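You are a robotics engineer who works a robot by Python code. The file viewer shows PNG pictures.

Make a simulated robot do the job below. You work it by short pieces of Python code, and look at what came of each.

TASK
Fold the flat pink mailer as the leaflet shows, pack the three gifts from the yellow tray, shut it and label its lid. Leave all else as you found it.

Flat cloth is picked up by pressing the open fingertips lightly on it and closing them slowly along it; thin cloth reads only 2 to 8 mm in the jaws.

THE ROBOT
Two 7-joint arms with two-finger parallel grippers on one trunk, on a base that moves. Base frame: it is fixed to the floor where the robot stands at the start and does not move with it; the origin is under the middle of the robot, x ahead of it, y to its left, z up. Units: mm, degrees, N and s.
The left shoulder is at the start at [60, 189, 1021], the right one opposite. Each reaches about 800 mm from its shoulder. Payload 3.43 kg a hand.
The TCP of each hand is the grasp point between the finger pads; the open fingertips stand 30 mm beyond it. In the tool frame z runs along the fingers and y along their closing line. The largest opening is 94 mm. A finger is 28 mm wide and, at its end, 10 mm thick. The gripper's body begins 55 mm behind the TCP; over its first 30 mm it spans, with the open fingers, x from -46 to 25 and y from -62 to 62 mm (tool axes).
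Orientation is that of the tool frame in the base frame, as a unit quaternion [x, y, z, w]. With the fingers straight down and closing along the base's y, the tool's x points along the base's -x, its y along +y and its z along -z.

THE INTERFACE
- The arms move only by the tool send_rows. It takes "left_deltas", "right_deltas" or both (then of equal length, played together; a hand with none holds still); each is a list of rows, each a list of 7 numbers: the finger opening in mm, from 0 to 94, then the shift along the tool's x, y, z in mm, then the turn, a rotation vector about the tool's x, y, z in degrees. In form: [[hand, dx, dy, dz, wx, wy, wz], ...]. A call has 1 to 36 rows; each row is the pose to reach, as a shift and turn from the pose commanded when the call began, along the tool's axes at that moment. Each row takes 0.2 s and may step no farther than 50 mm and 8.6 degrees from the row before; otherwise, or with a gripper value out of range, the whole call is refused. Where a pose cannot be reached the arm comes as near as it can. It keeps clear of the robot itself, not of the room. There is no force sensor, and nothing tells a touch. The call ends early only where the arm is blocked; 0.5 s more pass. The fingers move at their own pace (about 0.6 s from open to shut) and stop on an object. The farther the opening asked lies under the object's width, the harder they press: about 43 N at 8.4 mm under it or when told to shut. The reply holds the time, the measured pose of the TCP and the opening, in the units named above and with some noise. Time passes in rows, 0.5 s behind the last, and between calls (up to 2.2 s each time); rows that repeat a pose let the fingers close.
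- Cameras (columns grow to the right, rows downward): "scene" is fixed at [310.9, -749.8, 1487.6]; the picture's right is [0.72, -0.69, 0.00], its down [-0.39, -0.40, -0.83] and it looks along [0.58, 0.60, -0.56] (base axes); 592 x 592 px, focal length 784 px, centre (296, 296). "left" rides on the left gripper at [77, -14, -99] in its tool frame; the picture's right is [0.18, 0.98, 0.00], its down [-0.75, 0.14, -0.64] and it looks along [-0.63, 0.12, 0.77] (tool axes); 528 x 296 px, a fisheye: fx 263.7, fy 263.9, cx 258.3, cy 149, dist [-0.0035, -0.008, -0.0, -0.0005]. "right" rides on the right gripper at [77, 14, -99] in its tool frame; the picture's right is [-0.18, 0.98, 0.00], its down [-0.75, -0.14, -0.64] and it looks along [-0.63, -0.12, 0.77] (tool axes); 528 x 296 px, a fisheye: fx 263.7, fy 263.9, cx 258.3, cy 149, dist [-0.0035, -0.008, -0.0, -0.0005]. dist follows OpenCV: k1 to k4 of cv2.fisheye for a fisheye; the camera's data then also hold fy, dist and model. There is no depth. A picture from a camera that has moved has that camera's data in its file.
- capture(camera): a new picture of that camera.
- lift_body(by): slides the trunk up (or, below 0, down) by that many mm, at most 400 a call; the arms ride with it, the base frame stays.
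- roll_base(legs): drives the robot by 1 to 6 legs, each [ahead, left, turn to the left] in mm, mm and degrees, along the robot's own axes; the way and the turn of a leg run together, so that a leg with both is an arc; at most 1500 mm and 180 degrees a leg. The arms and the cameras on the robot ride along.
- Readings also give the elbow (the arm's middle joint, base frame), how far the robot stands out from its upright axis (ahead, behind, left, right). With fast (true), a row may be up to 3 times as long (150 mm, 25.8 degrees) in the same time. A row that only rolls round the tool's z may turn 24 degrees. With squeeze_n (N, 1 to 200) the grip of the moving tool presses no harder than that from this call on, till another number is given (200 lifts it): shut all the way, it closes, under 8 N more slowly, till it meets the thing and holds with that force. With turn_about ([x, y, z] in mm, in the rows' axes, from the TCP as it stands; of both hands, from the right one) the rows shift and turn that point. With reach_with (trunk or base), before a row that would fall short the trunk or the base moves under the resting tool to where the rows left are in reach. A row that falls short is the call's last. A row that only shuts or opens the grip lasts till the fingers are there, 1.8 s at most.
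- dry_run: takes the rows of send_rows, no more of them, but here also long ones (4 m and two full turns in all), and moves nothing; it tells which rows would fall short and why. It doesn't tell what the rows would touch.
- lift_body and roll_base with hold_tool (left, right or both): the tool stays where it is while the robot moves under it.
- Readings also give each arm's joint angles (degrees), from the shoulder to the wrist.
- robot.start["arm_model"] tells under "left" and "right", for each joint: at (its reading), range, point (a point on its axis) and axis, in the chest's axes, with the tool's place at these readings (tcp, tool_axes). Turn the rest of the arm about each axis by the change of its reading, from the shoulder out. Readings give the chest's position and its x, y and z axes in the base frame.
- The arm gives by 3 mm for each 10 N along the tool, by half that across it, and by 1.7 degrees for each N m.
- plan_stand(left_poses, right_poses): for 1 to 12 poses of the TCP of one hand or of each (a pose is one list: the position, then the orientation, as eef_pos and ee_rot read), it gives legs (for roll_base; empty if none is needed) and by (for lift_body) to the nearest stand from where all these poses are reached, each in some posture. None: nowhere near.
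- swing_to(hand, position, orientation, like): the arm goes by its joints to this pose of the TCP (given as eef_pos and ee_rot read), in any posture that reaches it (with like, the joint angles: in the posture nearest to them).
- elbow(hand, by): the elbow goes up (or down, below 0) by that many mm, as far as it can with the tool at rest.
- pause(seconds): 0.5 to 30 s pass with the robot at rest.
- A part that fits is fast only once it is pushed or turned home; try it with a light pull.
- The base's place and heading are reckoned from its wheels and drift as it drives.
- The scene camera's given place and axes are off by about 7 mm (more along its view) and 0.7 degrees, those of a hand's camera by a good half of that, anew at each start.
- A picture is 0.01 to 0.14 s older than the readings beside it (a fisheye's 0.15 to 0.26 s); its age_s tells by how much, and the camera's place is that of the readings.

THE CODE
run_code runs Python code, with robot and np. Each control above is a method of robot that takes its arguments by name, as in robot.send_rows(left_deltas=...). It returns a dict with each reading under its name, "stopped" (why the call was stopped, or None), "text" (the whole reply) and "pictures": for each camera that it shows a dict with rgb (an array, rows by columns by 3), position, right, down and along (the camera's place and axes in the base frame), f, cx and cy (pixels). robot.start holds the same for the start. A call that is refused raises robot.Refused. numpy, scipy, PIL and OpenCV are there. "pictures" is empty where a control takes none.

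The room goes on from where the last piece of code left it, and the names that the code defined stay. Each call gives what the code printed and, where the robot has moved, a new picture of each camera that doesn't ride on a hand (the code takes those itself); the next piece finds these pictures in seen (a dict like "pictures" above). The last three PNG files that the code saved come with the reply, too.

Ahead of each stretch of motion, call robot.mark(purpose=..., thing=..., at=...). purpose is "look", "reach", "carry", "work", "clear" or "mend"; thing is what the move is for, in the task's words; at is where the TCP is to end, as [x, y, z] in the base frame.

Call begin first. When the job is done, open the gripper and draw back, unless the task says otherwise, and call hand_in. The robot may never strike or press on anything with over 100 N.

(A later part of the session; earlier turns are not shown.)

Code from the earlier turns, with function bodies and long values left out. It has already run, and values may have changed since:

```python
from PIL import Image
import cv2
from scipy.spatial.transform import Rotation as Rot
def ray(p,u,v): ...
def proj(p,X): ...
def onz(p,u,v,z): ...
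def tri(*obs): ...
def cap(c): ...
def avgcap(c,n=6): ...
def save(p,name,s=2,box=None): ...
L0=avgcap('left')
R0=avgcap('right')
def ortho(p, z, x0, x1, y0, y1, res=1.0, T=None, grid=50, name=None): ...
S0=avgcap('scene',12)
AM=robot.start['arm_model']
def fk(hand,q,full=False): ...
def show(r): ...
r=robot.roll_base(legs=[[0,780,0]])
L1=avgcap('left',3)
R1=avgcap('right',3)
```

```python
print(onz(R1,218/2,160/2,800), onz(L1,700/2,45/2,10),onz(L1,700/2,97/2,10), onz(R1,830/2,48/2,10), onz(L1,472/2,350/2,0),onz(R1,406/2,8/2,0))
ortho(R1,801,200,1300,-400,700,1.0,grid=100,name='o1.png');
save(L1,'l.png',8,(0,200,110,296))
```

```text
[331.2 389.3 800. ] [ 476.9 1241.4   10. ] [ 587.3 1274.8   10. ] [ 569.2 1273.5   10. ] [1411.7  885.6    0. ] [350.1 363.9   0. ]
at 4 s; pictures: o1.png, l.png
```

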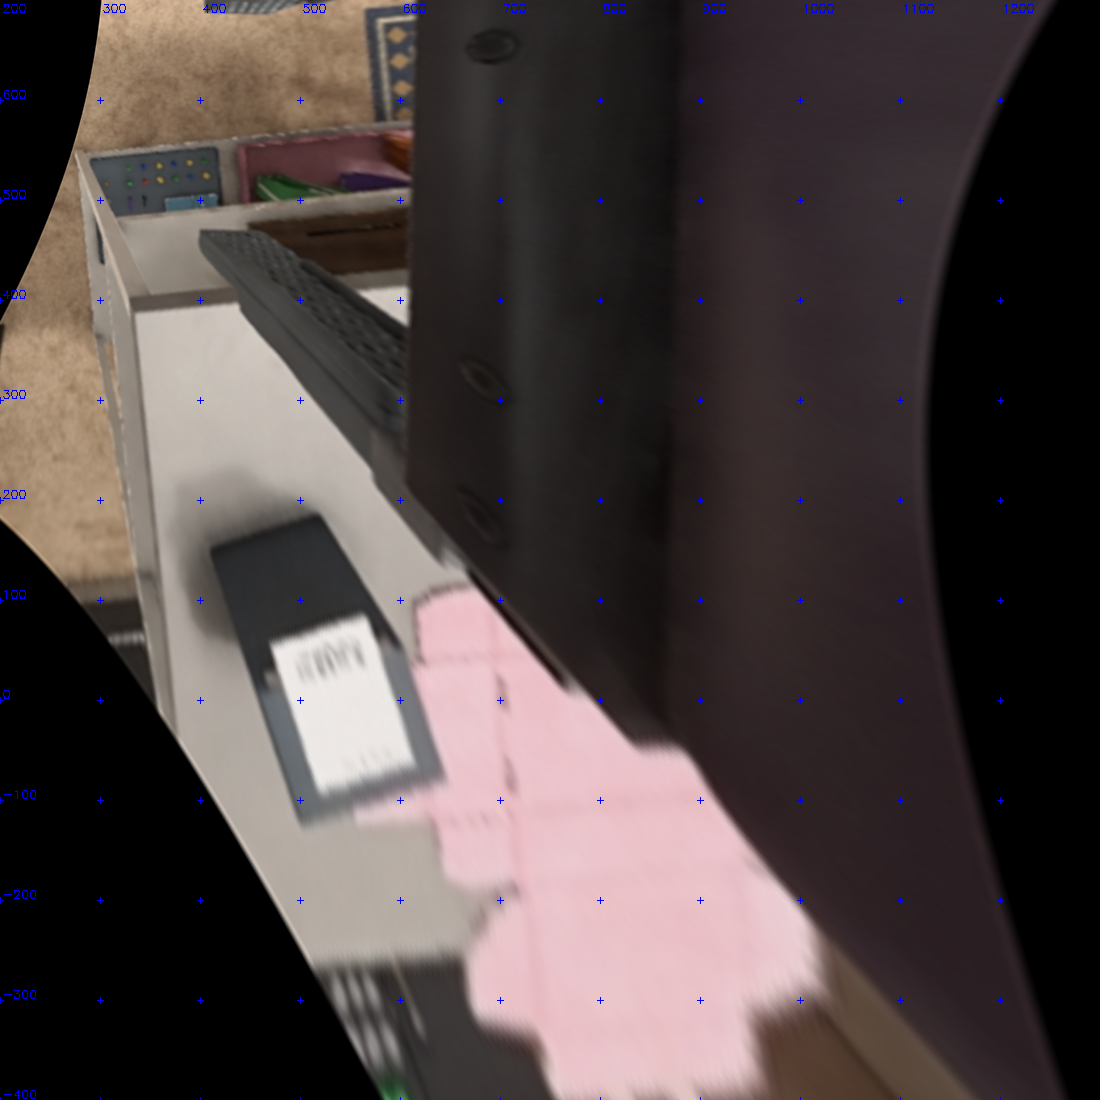

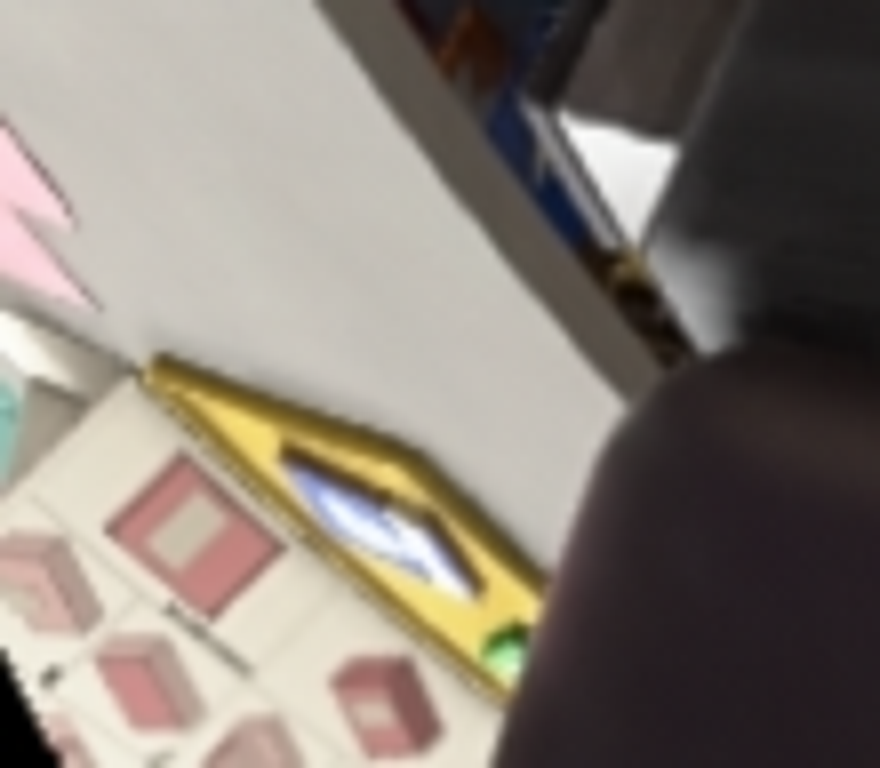

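```python
def leg(p0,p1):
    x0,y0,h0=p0; x1,y1,h1=p1; th=np.radians(h1-h0); a=-np.radians(h0)-th/2
    d=np.array([x1-x0,y1-y0]); v=np.array([[np.cos(a),-np.sin(a)],[np.sin(a),np.cos(a)]])@d/np.sinc(th/2/np.pi)
    return [float(v[0]),float(v[1]),float(h1-h0)]
p0=r['robot x, y, heading']
lg=[leg(p0,(400,810,-40)),leg((400,810,-40),(800,815,-83.8))]; print(lg)
robot.mark(purpose='reach',thing='pink mailer (drive to the long side of the table)',at=[960,434,954])
r=robot.roll_base(legs=lg); show(r)
L2=avgcap('left',3);R2=avgcap('right',3); save(L2,'l.png',2); save(R2,'r.png',2)
```

```text
[[349.3559186642611, 199.99874684502134, -38.3], [188.5518577930872, 364.0046500158661, -43.8]]
{'stopped': None, 'time': 9.0, 'left_eef_pos': [912.4, 405.9, 953.3], 'left_ee_rot': [0.692, 0.722, 0.001, 0.0], 'left_width': 94.0, 'left_joint angles': [-11.9, 7.3, 16.5, 107.0, 0.0, 49.3, 11.9], 'left_elbow': [949.4, 631.1, 1309.2], 'right_eef_pos': [654.7, 470.4, 1000.9], 'right_ee_rot': [0.691, 0.723, 0.0, 0.0], 'right_width': 94.1, 'right_joint angles': [-11.1, -7.6, 11.9, 120.9, 0.0, 54.9, 11.1], 'right_elbow': [597.3, 707.7, 1332.7], 'trunk travel left (down, up)': [-593.0, 397.0], 'robot x, y, heading': [776.9, 796.5, -87.5], 'stands out': [445.0, 247.0, 267.0, 265.0], 'chest position': [778.0, 796.2, 1020.1]}
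at 9 s; pictures: scene, l.png, r.png
```

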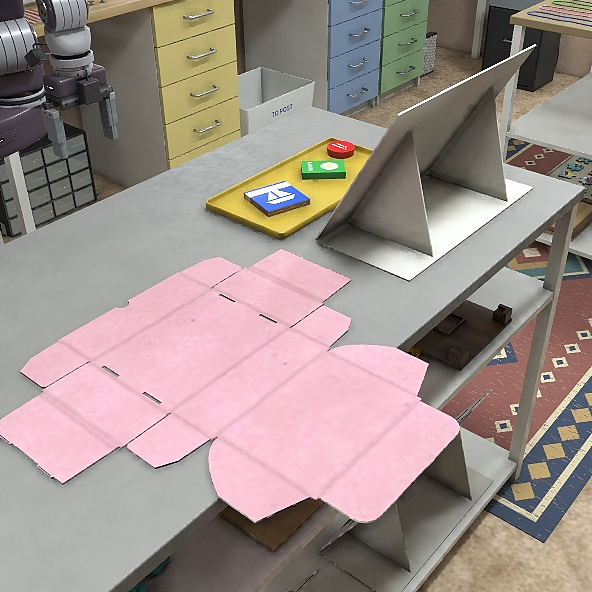

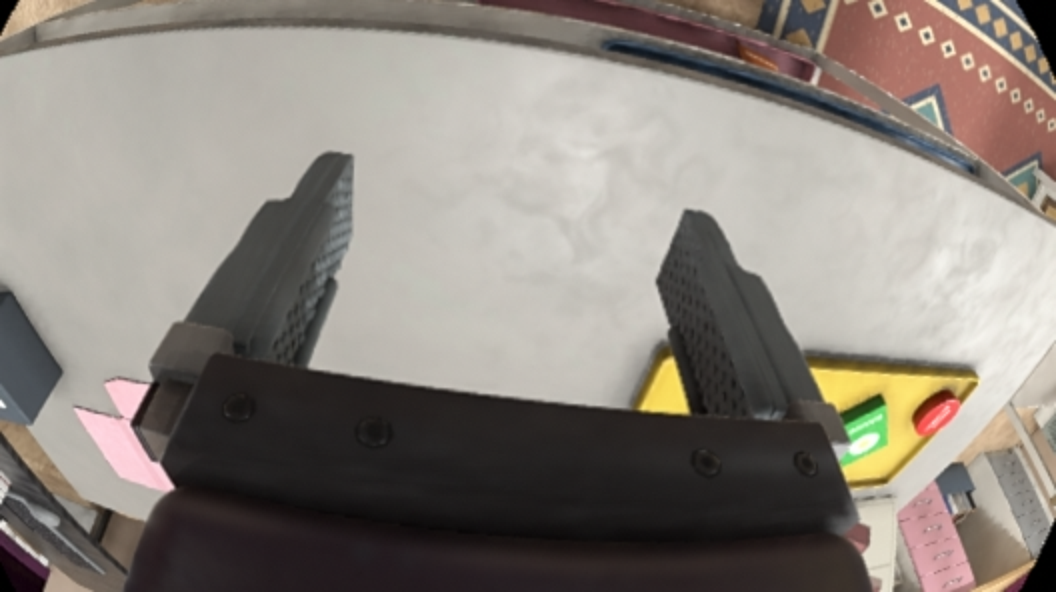

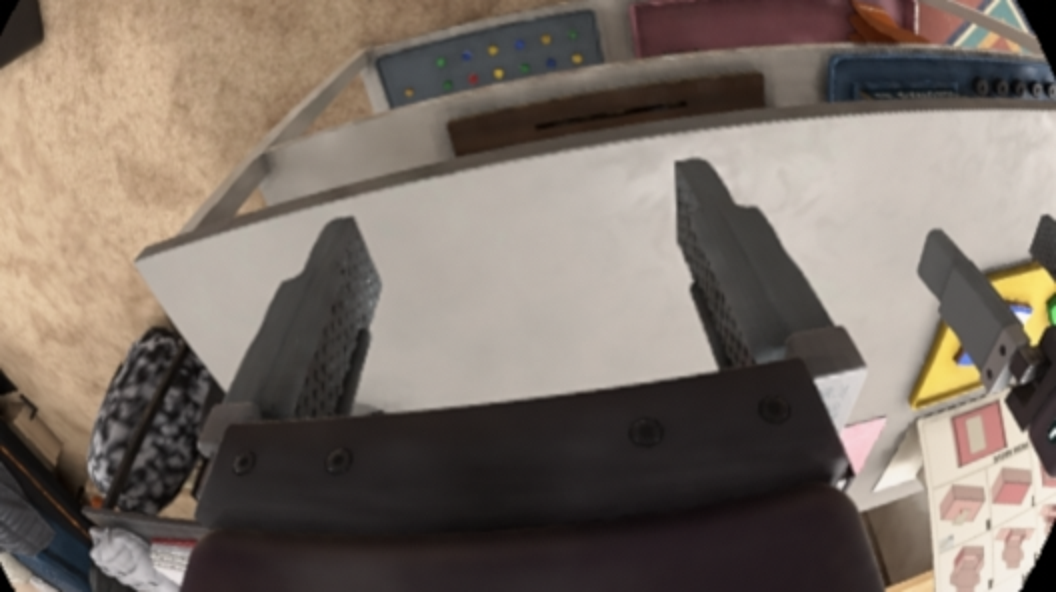

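```python
print('corner',onz(R2,137/2,261/2,800),'edge',onz(R2,500/2,165/2,800),onz(R2,1000/2,110/2,800),onz(L2,300/2,29/2,800),onz(L2,900/2,152/2,800))
print('wing corner',tri((R2,887/2,416/2),(L2,0,0))[0]*0, onz(R2,887/2,416/2,801), onz(L2,75/2,407/2,801))
print('tray',onz(L2,977/2,374/2,812))
uv=proj(seen['scene'],[np.array(r['left_eef_pos'])+Rot.from_quat(r['left_ee_rot']).apply([0,s*52,30]) for s in(-1,1)]+[np.array(r['right_eef_pos'])+Rot.from_quat(r['right_ee_rot']).apply([0,s*52,30]) for s in(-1,1)])
print(uv)
S2=avgcap('scene',6)
im=S2['rgb'][:200,:160]; im=cv2.resize(im,None,fx=6,fy=6,interpolation=cv2.INTER_CUBIC)
for u,v in uv: cv2.drawMarker(im,(int((u+.5)*6),int((v+.5)*6)),(255,0,0),cv2.MARKER_CROSS,12,1)
Image.fromarray(im).save('s.png')
```

```text
corner [314.2 384.1 800. ] edge [634.5 406.7 800. ] [1037.8  436.6  800. ] [800.7 420.  800. ] [1146.9  444.8  800. ]
wing corner [0. 0. 0.] [1042.    55.1  801. ] [498.9  12.  801. ]
tray [1412.5  295.3  812. ]
[[  55.2  172.8]
 [ 106.8  154.5]
 [-125.   181.4]
 [ -58.9  160.6]]
at 9 s; pictures: s.png
```

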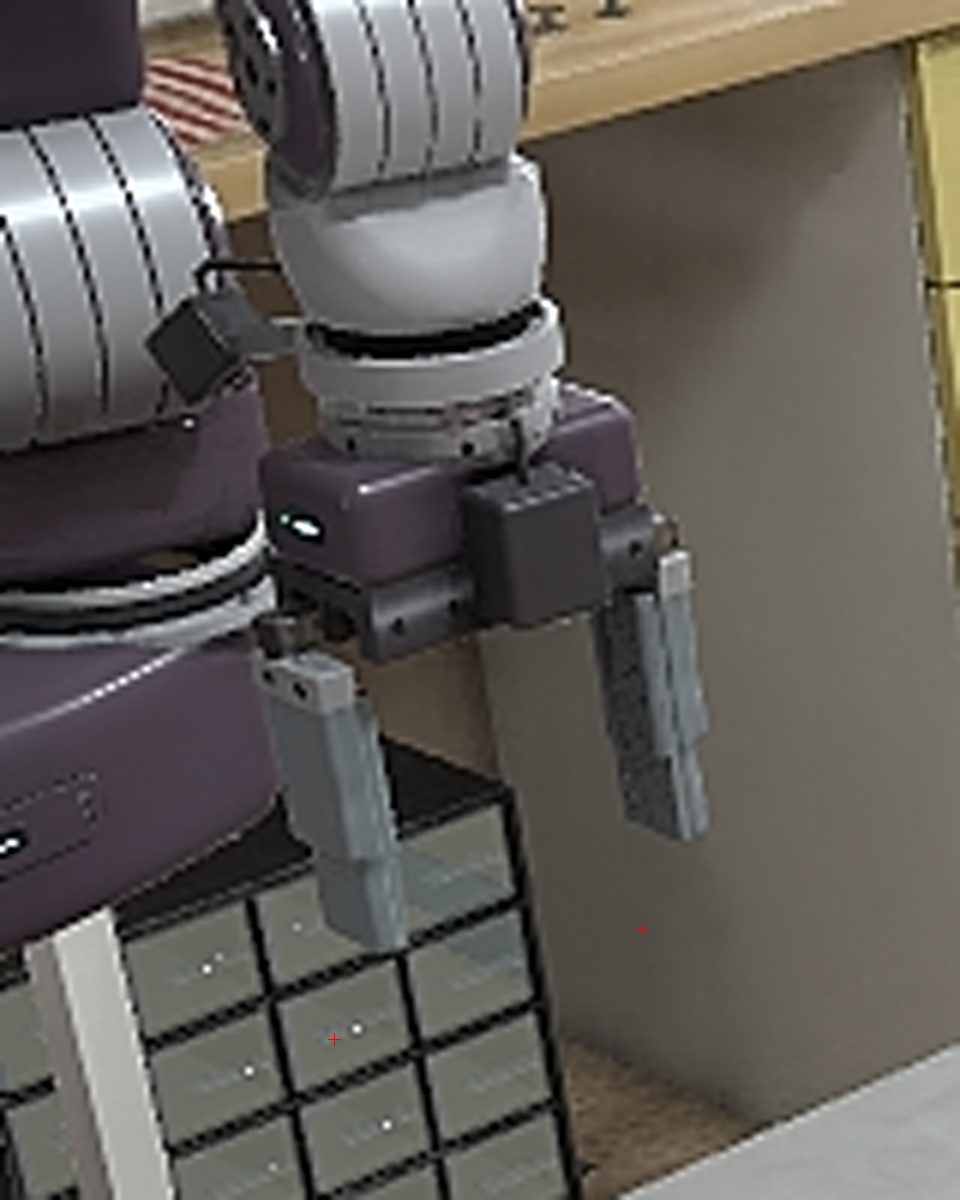

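```python
def mkT(x,y,z,deg):
    T=np.eye(4); T[:3,:3]=Rot.from_euler('z',deg,degrees=True).as_matrix(); T[:3,3]=[x,y,z]; return T
TW=mkT(314,384,800,4.2-90)   # W: X away from robot, Y left, Z up from table top; origin front right corner
def W2B(p): return np.array(p,float)@TW[:3,:3].T+TW[:3,3]
def B2W(p): return (np.array(p,float)-TW[:3,3])@TW[:3,:3]
last=r
cmd={}
def meas(h,r=None):
    r=r or last
    return B2W(r[h+'_eef_pos']), TW[:3,:3].T@Rot.from_quat(r[h+'_ee_rot']).as_matrix(), r[h+'_width']
def sync(hs=('left','right')):
    for h in hs:
        w=cmd[h][2] if h in cmd else 94.
        cmd[h]=(np.array(last[h+'_eef_pos'],float),Rot.from_quat(last[h+'_ee_rot']).as_matrix(),w)
sync()
def cw(h):
    P,R,w=cmd[h]; return B2W(P),TW[:3,:3].T@R,w
RD=np.diag([-1.,1,-1])
def rz(a): return Rot.from_euler('z',a,degrees=True).as_matrix()
def ry(a): return Rot.from_euler('y',a,degrees=True).as_matrix()
def rx(a): return Rot.from_euler('x',a,degrees=True).as_matrix()
def ori(yaw=0,pitch=0,roll=0):
    # pitch: fingers swing forward from straight down; yaw: heading of that swing; roll: about tool z
    return rz(yaw)@ry(-pitch)@RD@rz(roll)
def seg(a,b,n=None,v=36,w=7.5):
    (P0,R0_,w0),(P1,R1_,w1)=a,b
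    rv=Rot.from_matrix(R0_.T@R1_).as_rotvec()
    if n is None: n=max(1,int(np.ceil(max(np.linalg.norm(np.array(P1)-P0)/v,np.degrees(np.linalg.norm(rv))/w))))
    return [(P0+(np.array(P1)-P0)*t,R0_@Rot.from_rotvec(rv*t).as_matrix(),w0+(w1-w0)*t) for t in np.arange(1,n+1)/n]
def path(h,wps,start=None):
    cur=start or cw(h); out=[]
    for wp in wps:
        P=cur[0] if wp[0] is None else np.array(wp[0],float)
        R=cur[1] if len(wp)<2 or wp[1] is None else wp[1]
        w=cur[2] if len(wp)<3 or wp[2] is None else wp[2]
        o=wp[3] if len(wp)>3 else {}
        if isinstance(o,int): o={'n':o}
        out+=seg(cur,(P,R,w),**o); cur=(P,R,w)
    return out
def torows(h,ps):
    P0,R0_,_=cw(h)
    return [[float(np.clip(w,0,94))]+[float(x) for x in R0_.T@(P-P0)]+[float(x) for x in Rot.from_matrix(R0_.T@R).as_rotvec(degrees=True)] for P,R,w in ps]
def status(hs=('left','right')):
    for h in hs:
        P,R,w=meas(h); Pc,Rc,wc=cw(h)
        print(h,'at',P,'err',P-Pc,'rot err',Rot.from_matrix(R@Rc.T).as_rotvec(degrees=True),'w',w,'q',last[h+'_joint angles'])
    print('chest',B2W(last['chest position']),'t',last['time'])
def pad(L,Rr):
    n=max(len(L or []),len(Rr or []))
    if L: L=L+[L[-1]]*(n-len(L))
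    if Rr: Rr=Rr+[Rr[-1]]*(n-len(Rr))
    return L,Rr,n
def dry(L=None,R=None):
    L,R,n=pad(L,R); k=max(1,int(np.ceil(n/35))); idx=sorted(set(list(range(k-1,n,k))+[n-1])); kw={}
    if L: kw['left_deltas']=torows('left',[L[i] for i in idx])
    if R: kw['right_deltas']=torows('right',[R[i] for i in idx])
    print(n,'rows:',robot.dry_run(**kw)['text'])
def play(L=None,R=None,quiet=False,**kw):
    global last
    L,R,n=pad(L,R); nc=int(np.ceil(n/36)); m=int(np.ceil(n/nc))
    for i in range(0,n,m):
        a=dict(kw)
        if L: a['left_deltas']=torows('left',L[i:i+m])
        if R: a['right_deltas']=torows('right',R[i:i+m])
        last=robot.send_rows(**a)
        for h,ps in(('left',L),('right',R)):
            if ps:
                P,Rm,w=ps[min(i+m,n)-1]; cmd[h]=(W2B(P),TW[:3,:3]@Rm,w)
        if last['stopped']:
            print('STOPPED',last['text']); status(); sync([h for h,ps in(('left',L),('right',R)) if ps]); return False
    extra=[l for l in last['text'].split('\n') if not l.startswith(('time','left_','right_','trunk travel','robot x','stands out','chest'))]
    if extra: print(extra)
    if not quiet: status()
    return True
def mark(purpose,thing,at): robot.mark(purpose=purpose,thing=thing,at=[float(x) for x in W2B(at)])
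def camW(p):
    q=dict(p); q['position']=B2W(p['position'])
    for k in('right','down','along'): q[k]=TW[:3,:3].T@p[k]
    return q
print(cw('left'),cw('right'),B2W(last['chest position']))
print([ (B2W(onz(R2,u/2,v/2,800))) for u,v in[(917,418),(1005,395)]])
Rl=ori(25,38)
Pl=np.array([200,830,215.])
print('cam',Pl+Rl@[77,-14,-99])
dry(L=path('left',[(Pl,Rl)]))
```

```text
(array([ 22. , 598.4, 153.3]), array([[-1.,  0., -0.],
       [ 0.,  1.,  0.],
       [ 0.,  0., -1.]]), 94.0) (array([-61.2, 346.1, 200.9]), array([[-1.,  0.,  0.],
       [ 0.,  1.,  0.],
       [ 0.,  0., -1.]]), 94.0) [-377.1  492.9  220.1]
[array([410.9, 763.5,   0. ]), array([435.5, 956.4,   0. ])]
cam [ 95.7 765.9 245.6]
9 rows: every row is in reach
at 9 s; pictures: scene
```

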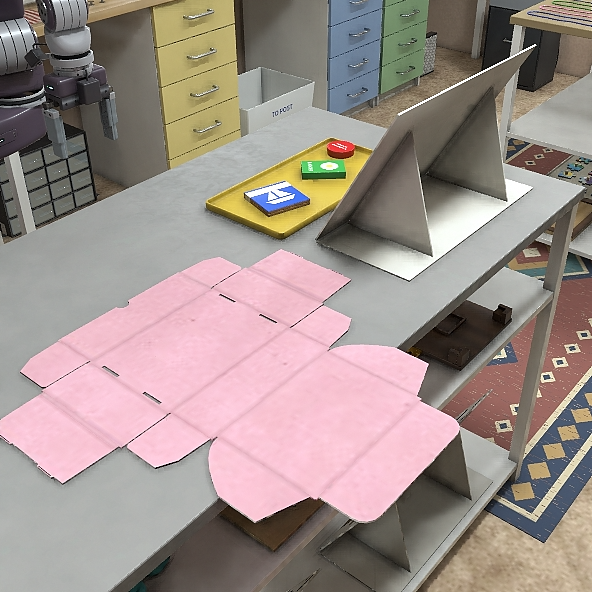

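```python
Rl=ori(22,47)
Pl=np.array([125,825,255.])-Rl@[77,-14,-99]; print(Pl)
Lp=path('left',[(Pl,Rl)])
Rp=path('right',[([170,390,190],ori(10,22),94,len(Lp))])
dry(Lp,Rp)
```

```text
[235.6 884.8 243.8]
11 rows: every row is in reach
at 9 s; pictures: scene
```

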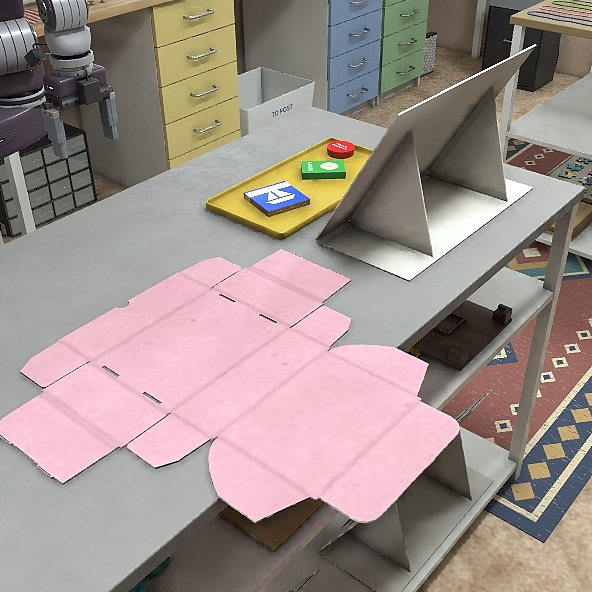

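```python
mark('look','leaflet',Pl)
play(Lp,Rp)
L3=camW(avgcap('left',10));R3=camW(avgcap('right',6)); S3=avgcap('scene',6)
save(L3['rgb'][::-1,::-1],'l.png',3); save(R3['rgb'][::-1,::-1],'r.png',3)
```

```text
["left joints allow a turn about the tool's z of: [180.0, -160.0]", "right joints allow a turn about the tool's z of: [170.0, -170.0]"]
left at [235.  886.3 243.8] err [-0.5  1.5  0. ] rot err [ 0.   0.1 -0.1] w 94.0 q [21.8, 21.5, 13.7, 82.2, -5.0, 15.7, 6.0]
right at [171.7 389.4 189.6] err [ 1.7 -0.6 -0.4] rot err [-0.1  0.2 -0.3] w 94.1 q [-11.8, 21.8, 10.2, 87.4, -0.4, 38.7, 0.8]
chest [-376.5  492.8  221.1] t 12.1
at 12 s; pictures: scene, l.png, r.png
```

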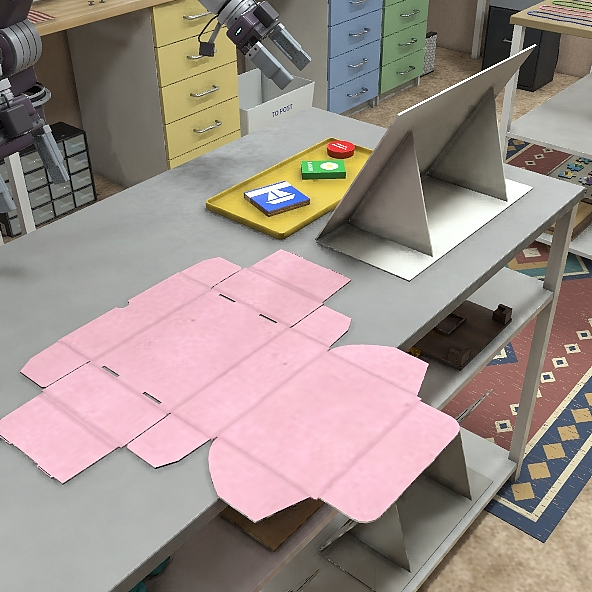

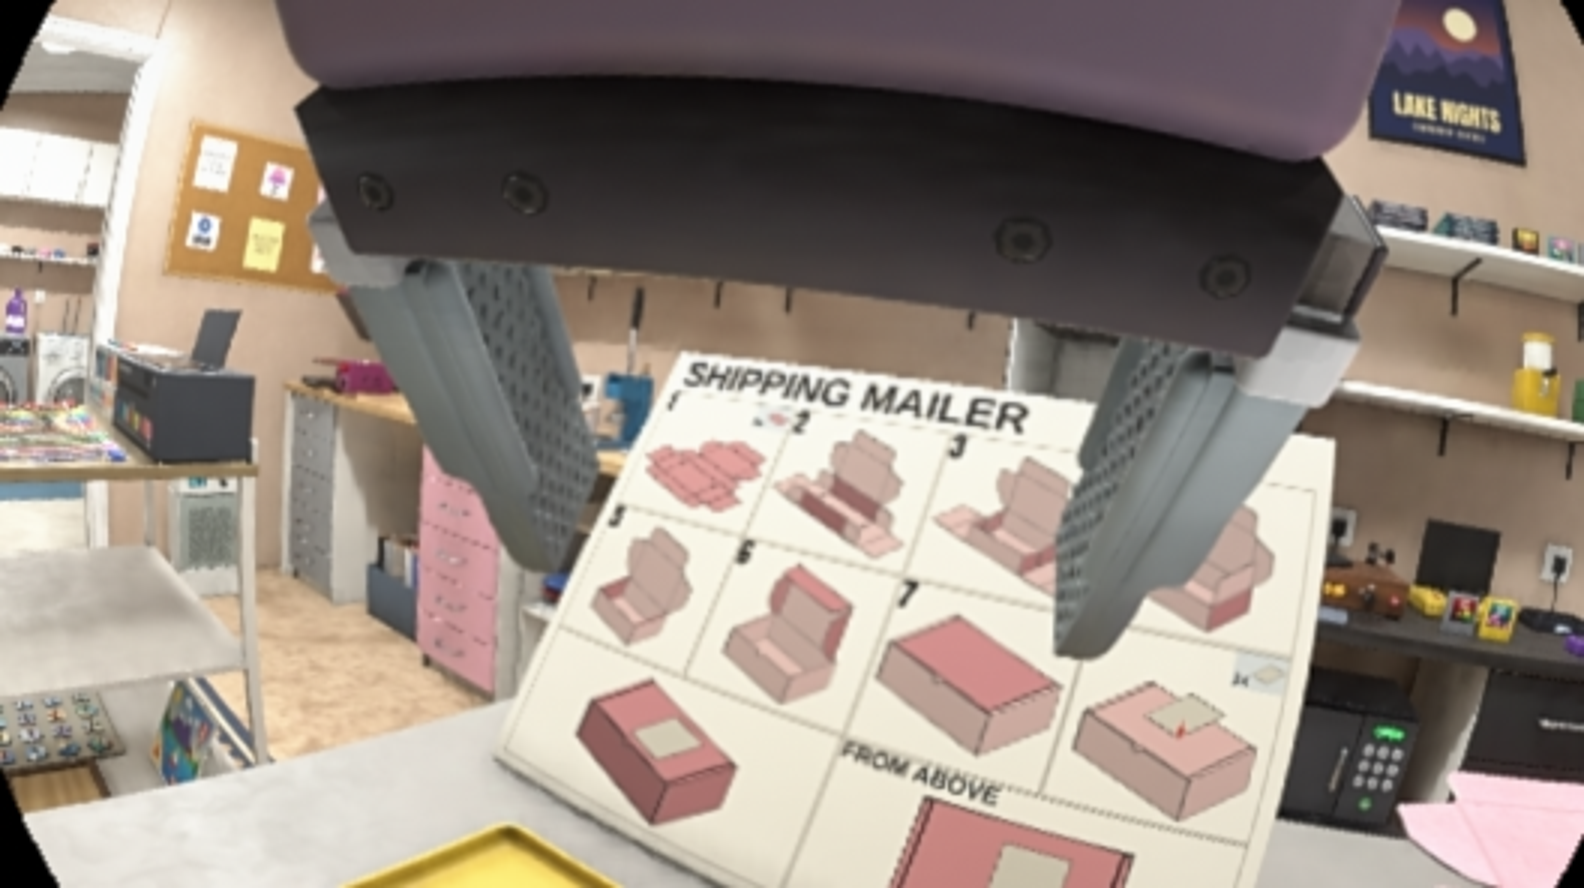

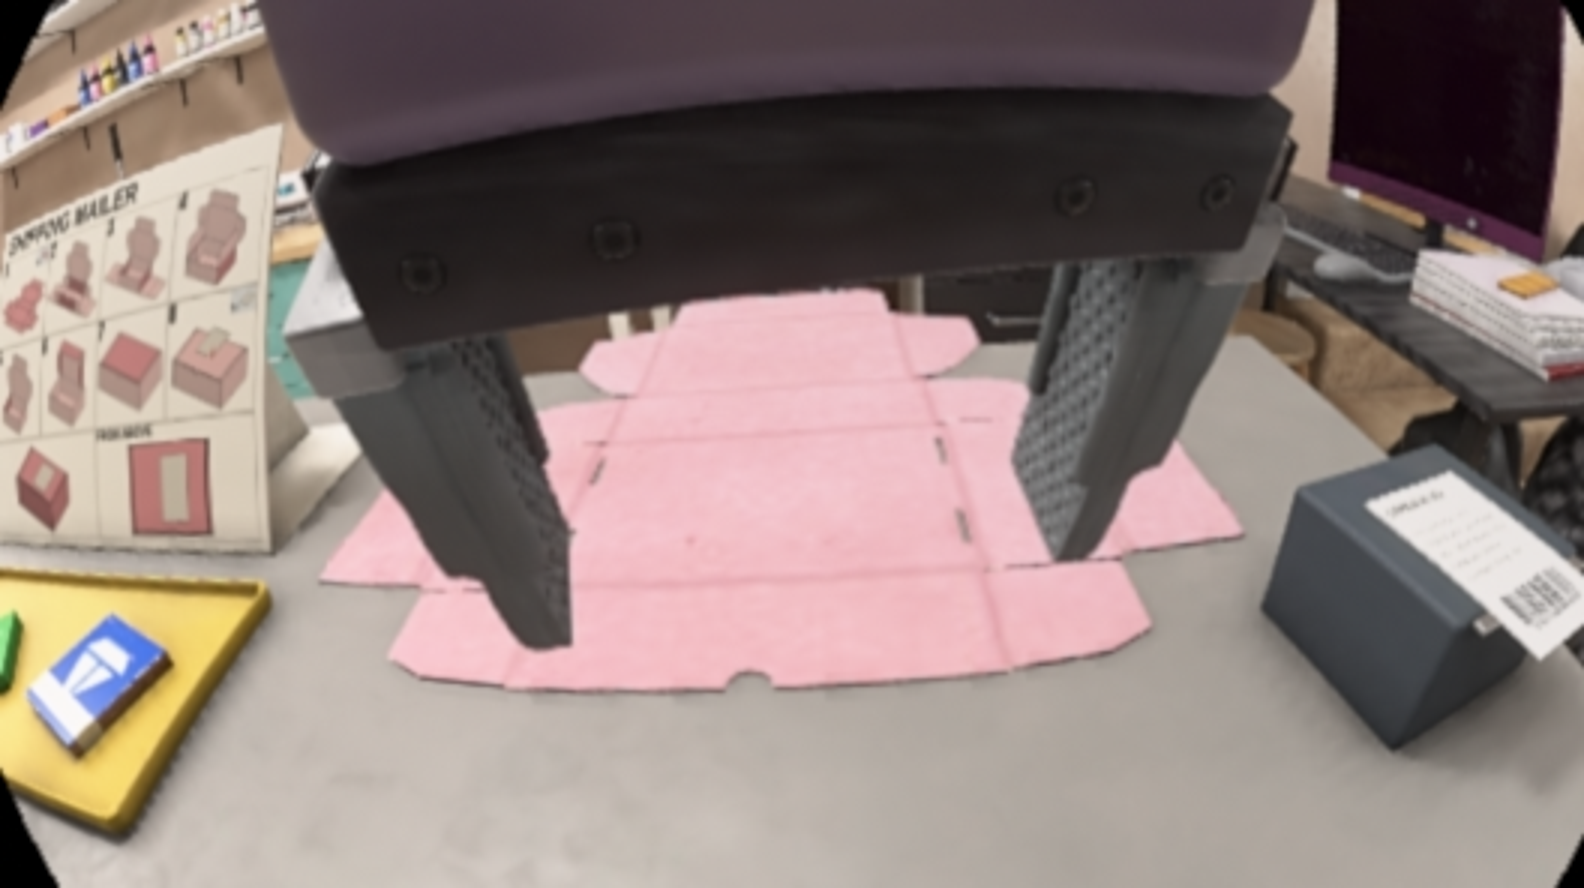

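```python
def fl(u,v,s=3): return (527.5-(u/s)), (295.5-(v/s))   # from flipped, scaled picture to raw pixel
A,e=tri((L3,*fl(1335,438)),(R3,*fl(283,125))); print(A,e)
B=onz(R3,*fl(272,553),0); C=onz(L3,*fl(497,762),0); print(B,C)
u=(B-C)/np.linalg.norm(B-C); v=A-B; v-=u*(v@u); H=np.linalg.norm(v); v/=H
T=np.eye(4); T[:3,0]=u; T[:3,1]=v; T[:3,2]=np.cross(u,v); T[:3,3]=C
Wd=np.linalg.norm(B-C); print(Wd,H)
ortho(L3,0,-20,Wd+20,-10,H+20,0.3,T=T,grid=0,name='l.png'); ortho(R3,0,-20,Wd+20,-10,H+20,0.3,T=T,grid=0,name='r.png');
```

```text
[556.4 755.5 267.3] [3.5, 3.5]
[414.4 762.4   0. ] [ 418.2 1177.1    0. ]
414.70296398325473 302.6667595113077
at 12 s; pictures: l.png, r.png
```

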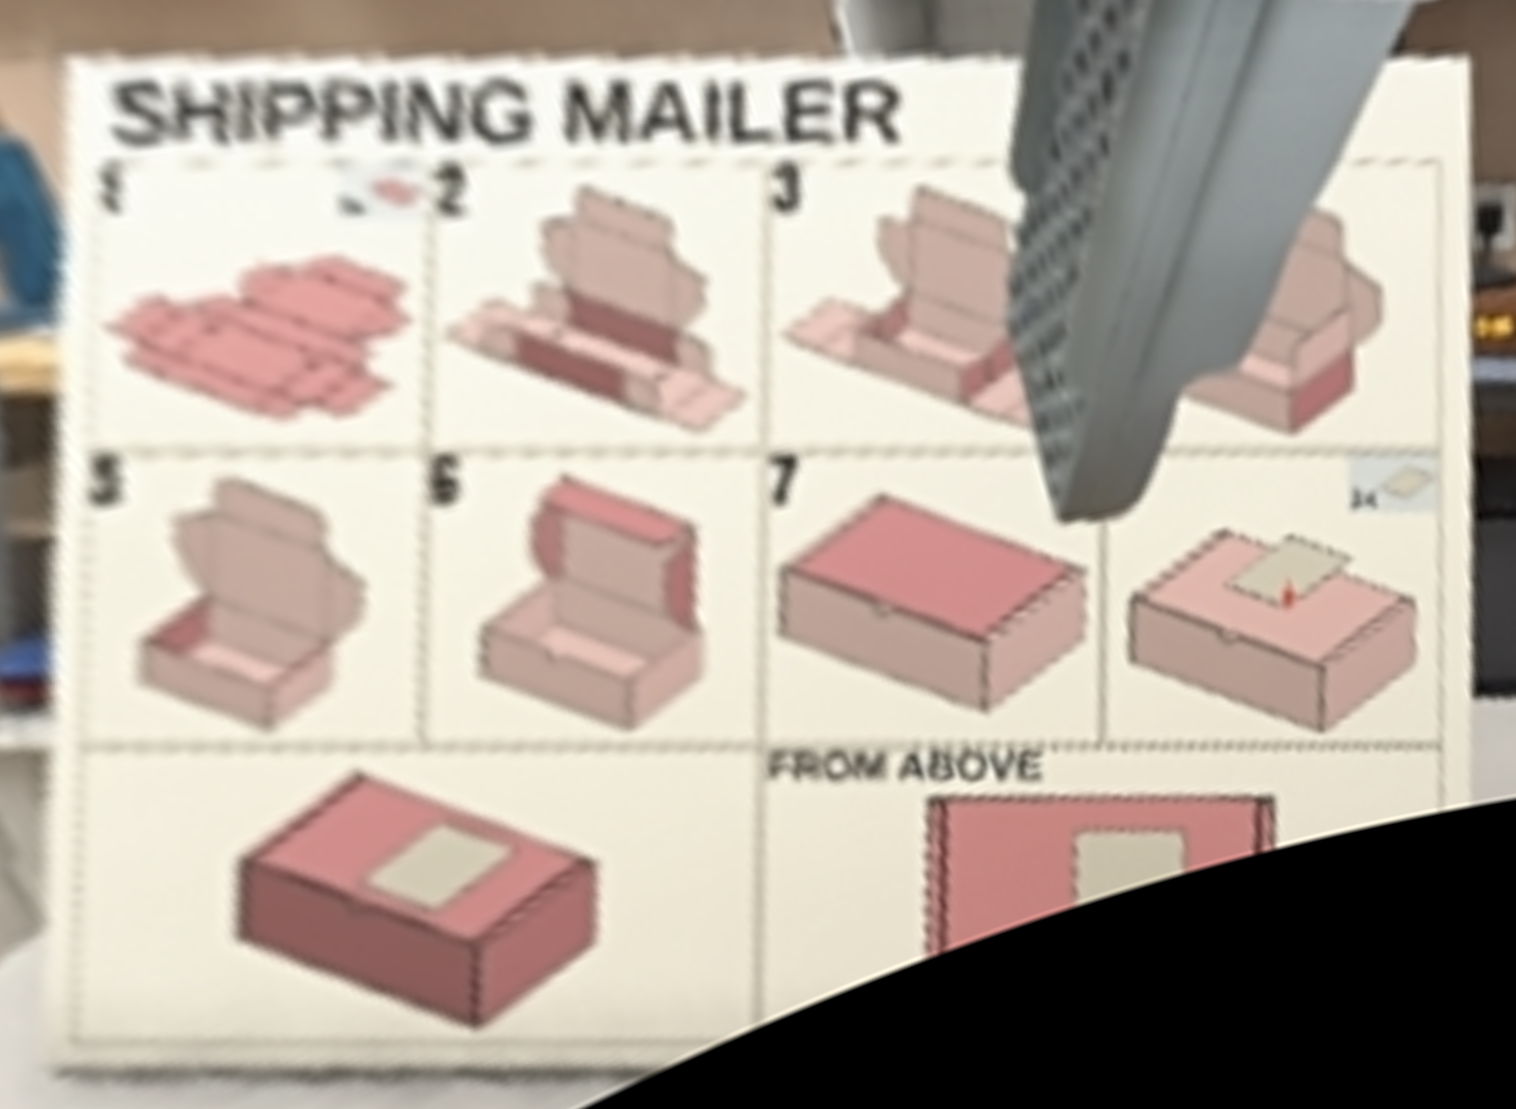

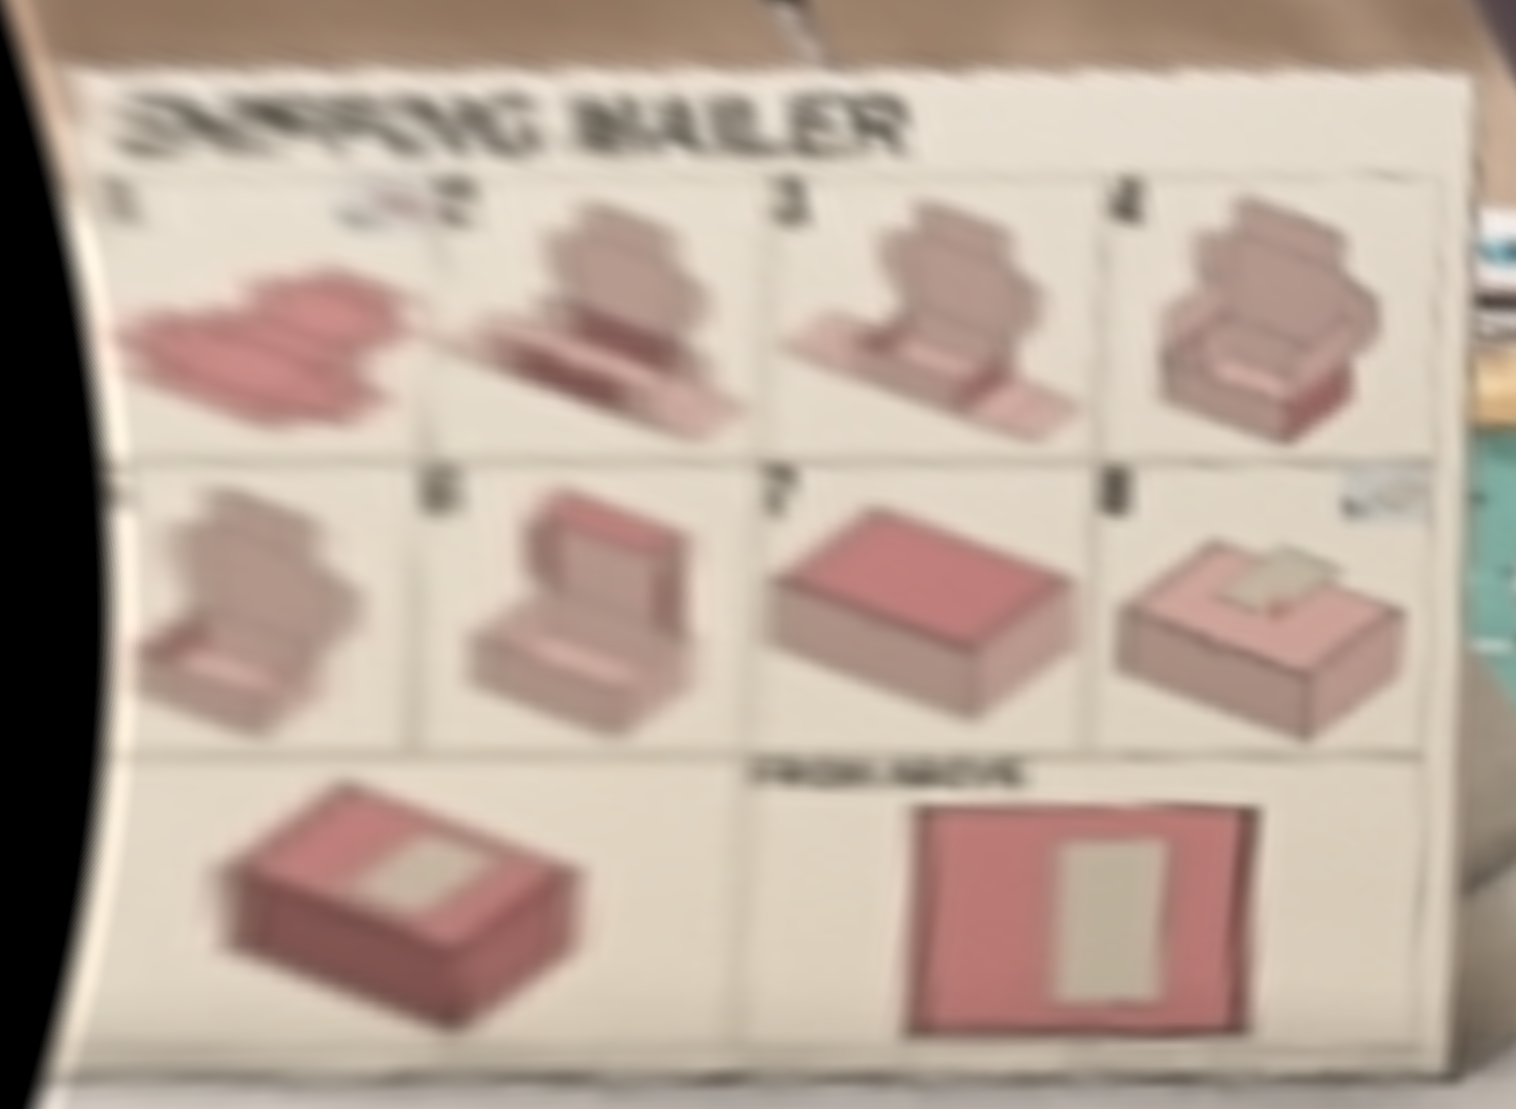

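```python
# view with columns = -Y (robot's right), rows = -X
TV=np.eye(4); TV[:3,:3]=np.array([[0,1,0],[-1,0,0],[0,0,1.]])   # local (u,v)->W: X=v, Y=-u
ortho(R3,1,-780,-120,250,880,0.5,T=TV,name='r.png')
save(S3,'s.png',3,(0,230,470,550))
save(R3,'r2.png',5,(110,50,430,210))
```

```text
at 12 s; pictures: r.png, s.png, r2.png
```

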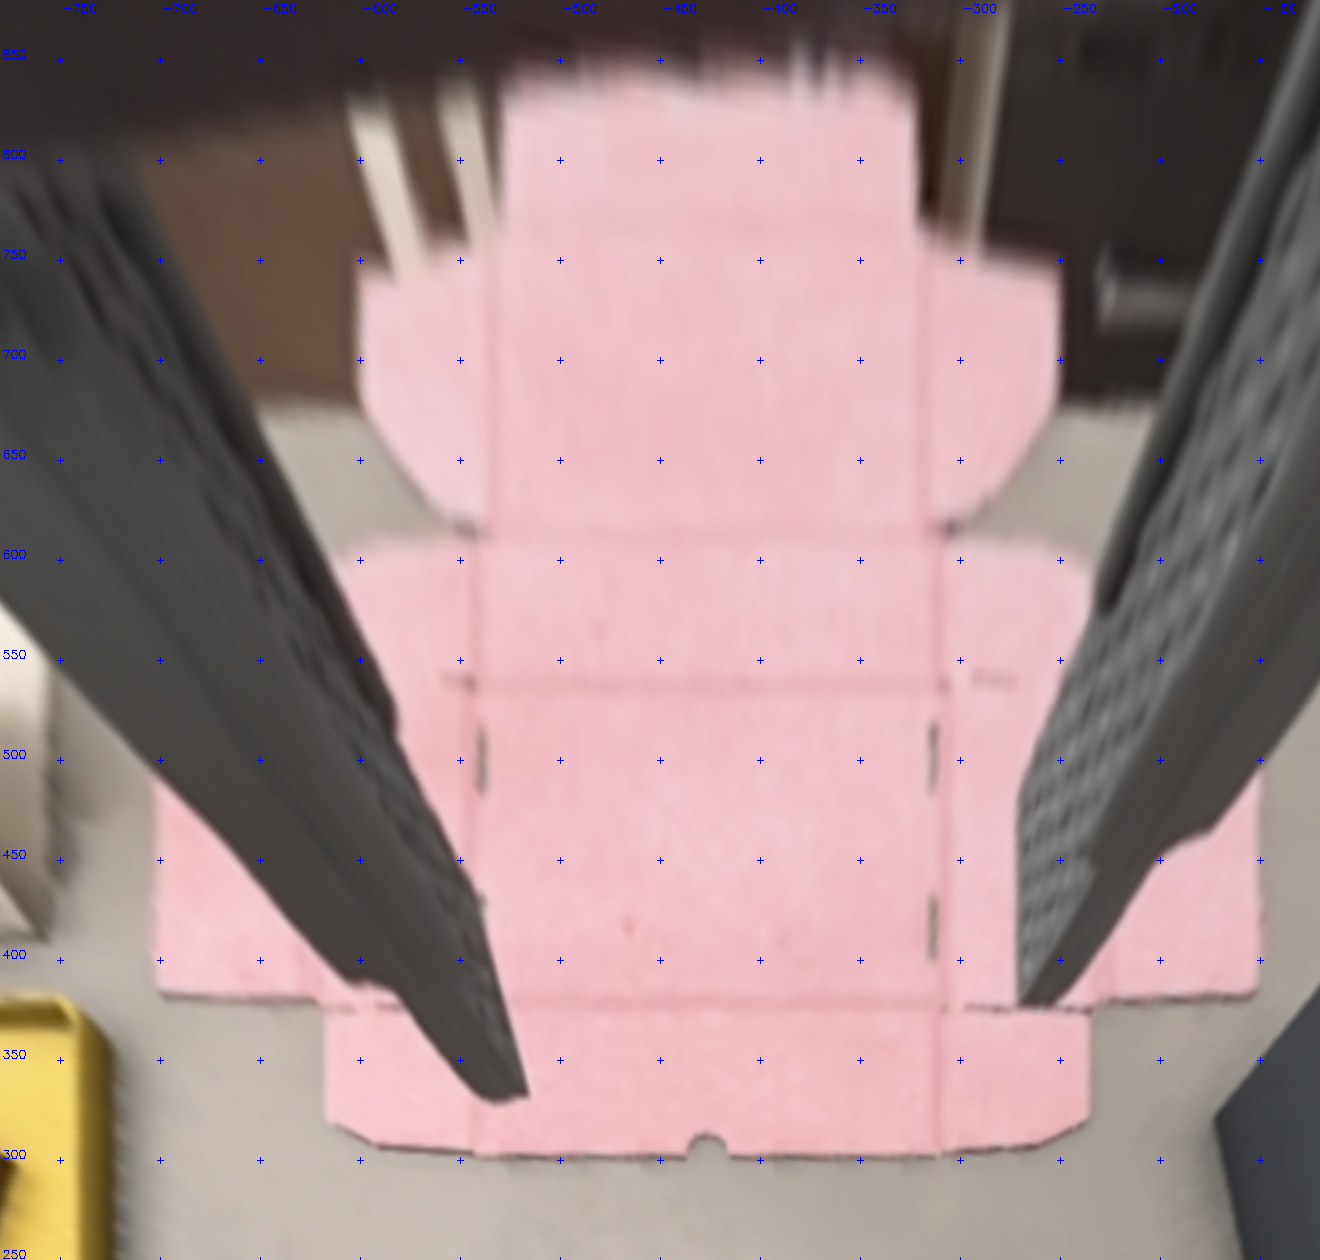

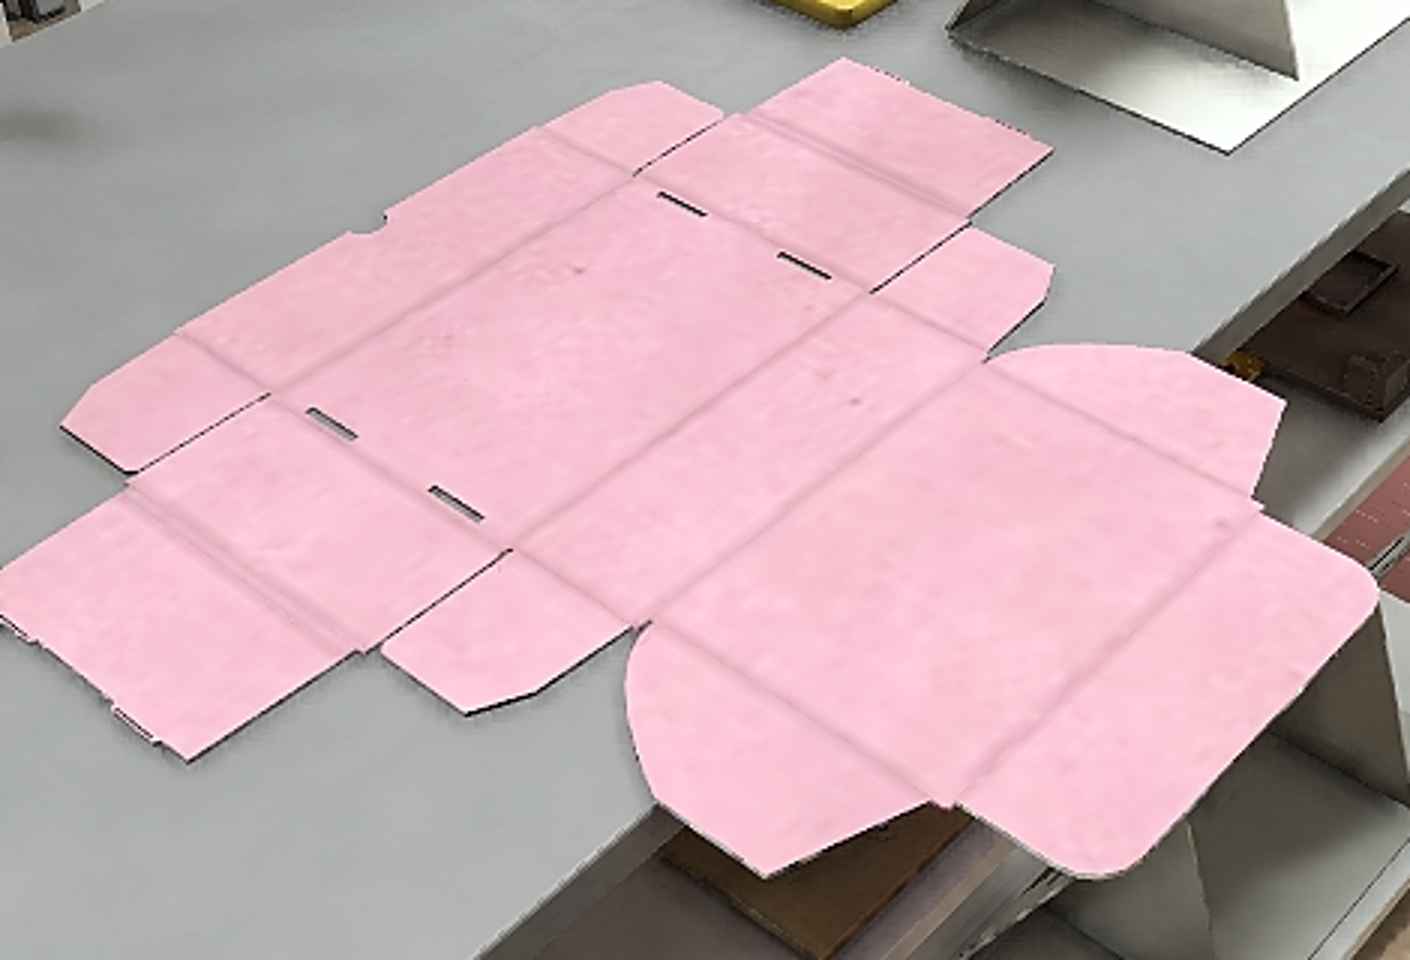

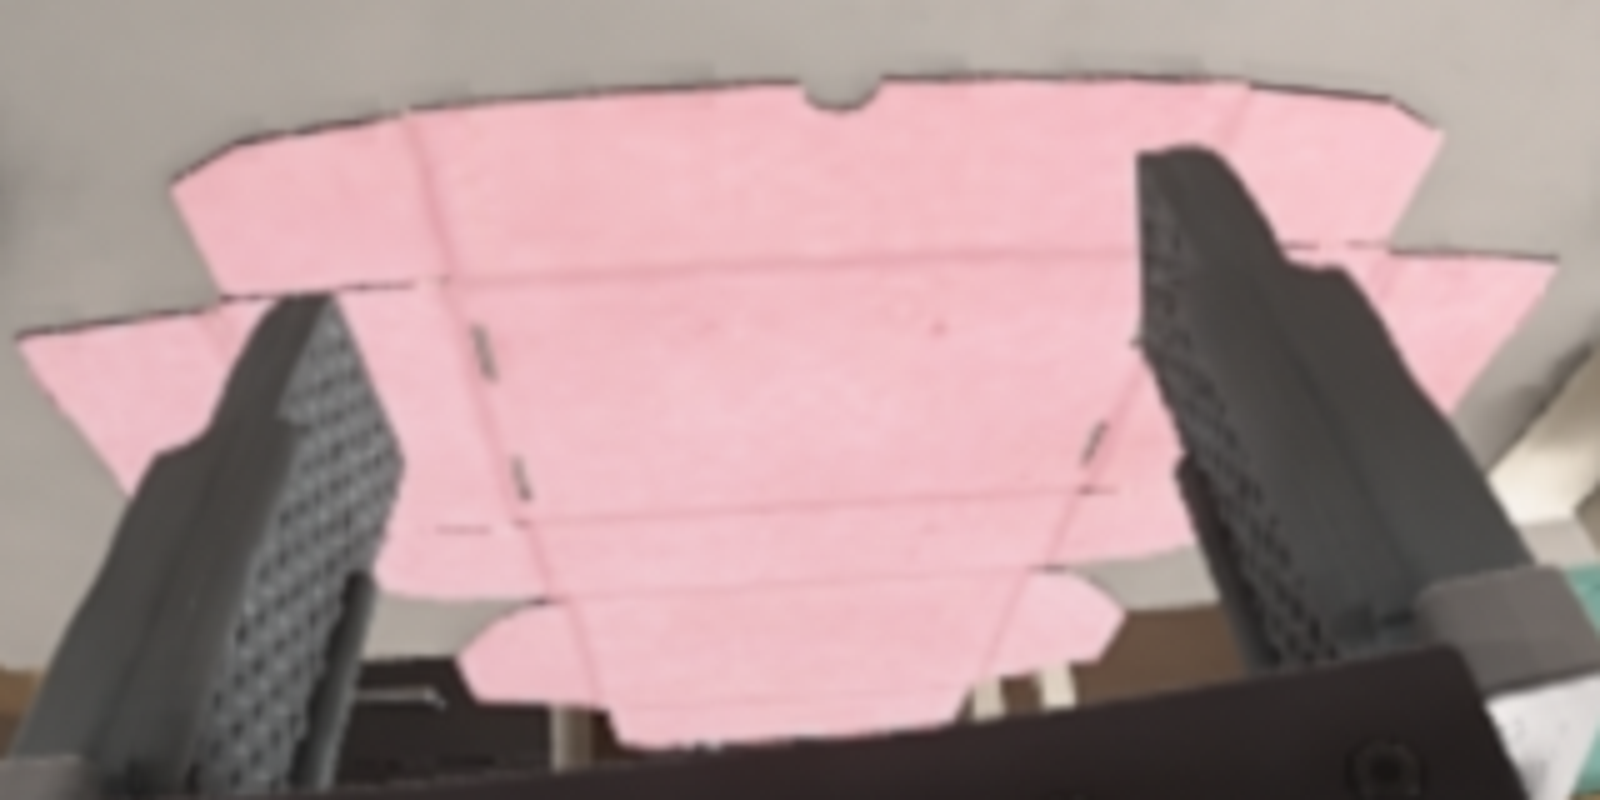

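```python
save(S3,'s.png',10,(220,0,340,100))
save(S3,'s2.png',10,(0,100,100,200))
save(L0,'l.png',6,(110,50,390,200))
```

```text
at 12 s; pictures: s.png, s2.png, l.png
```

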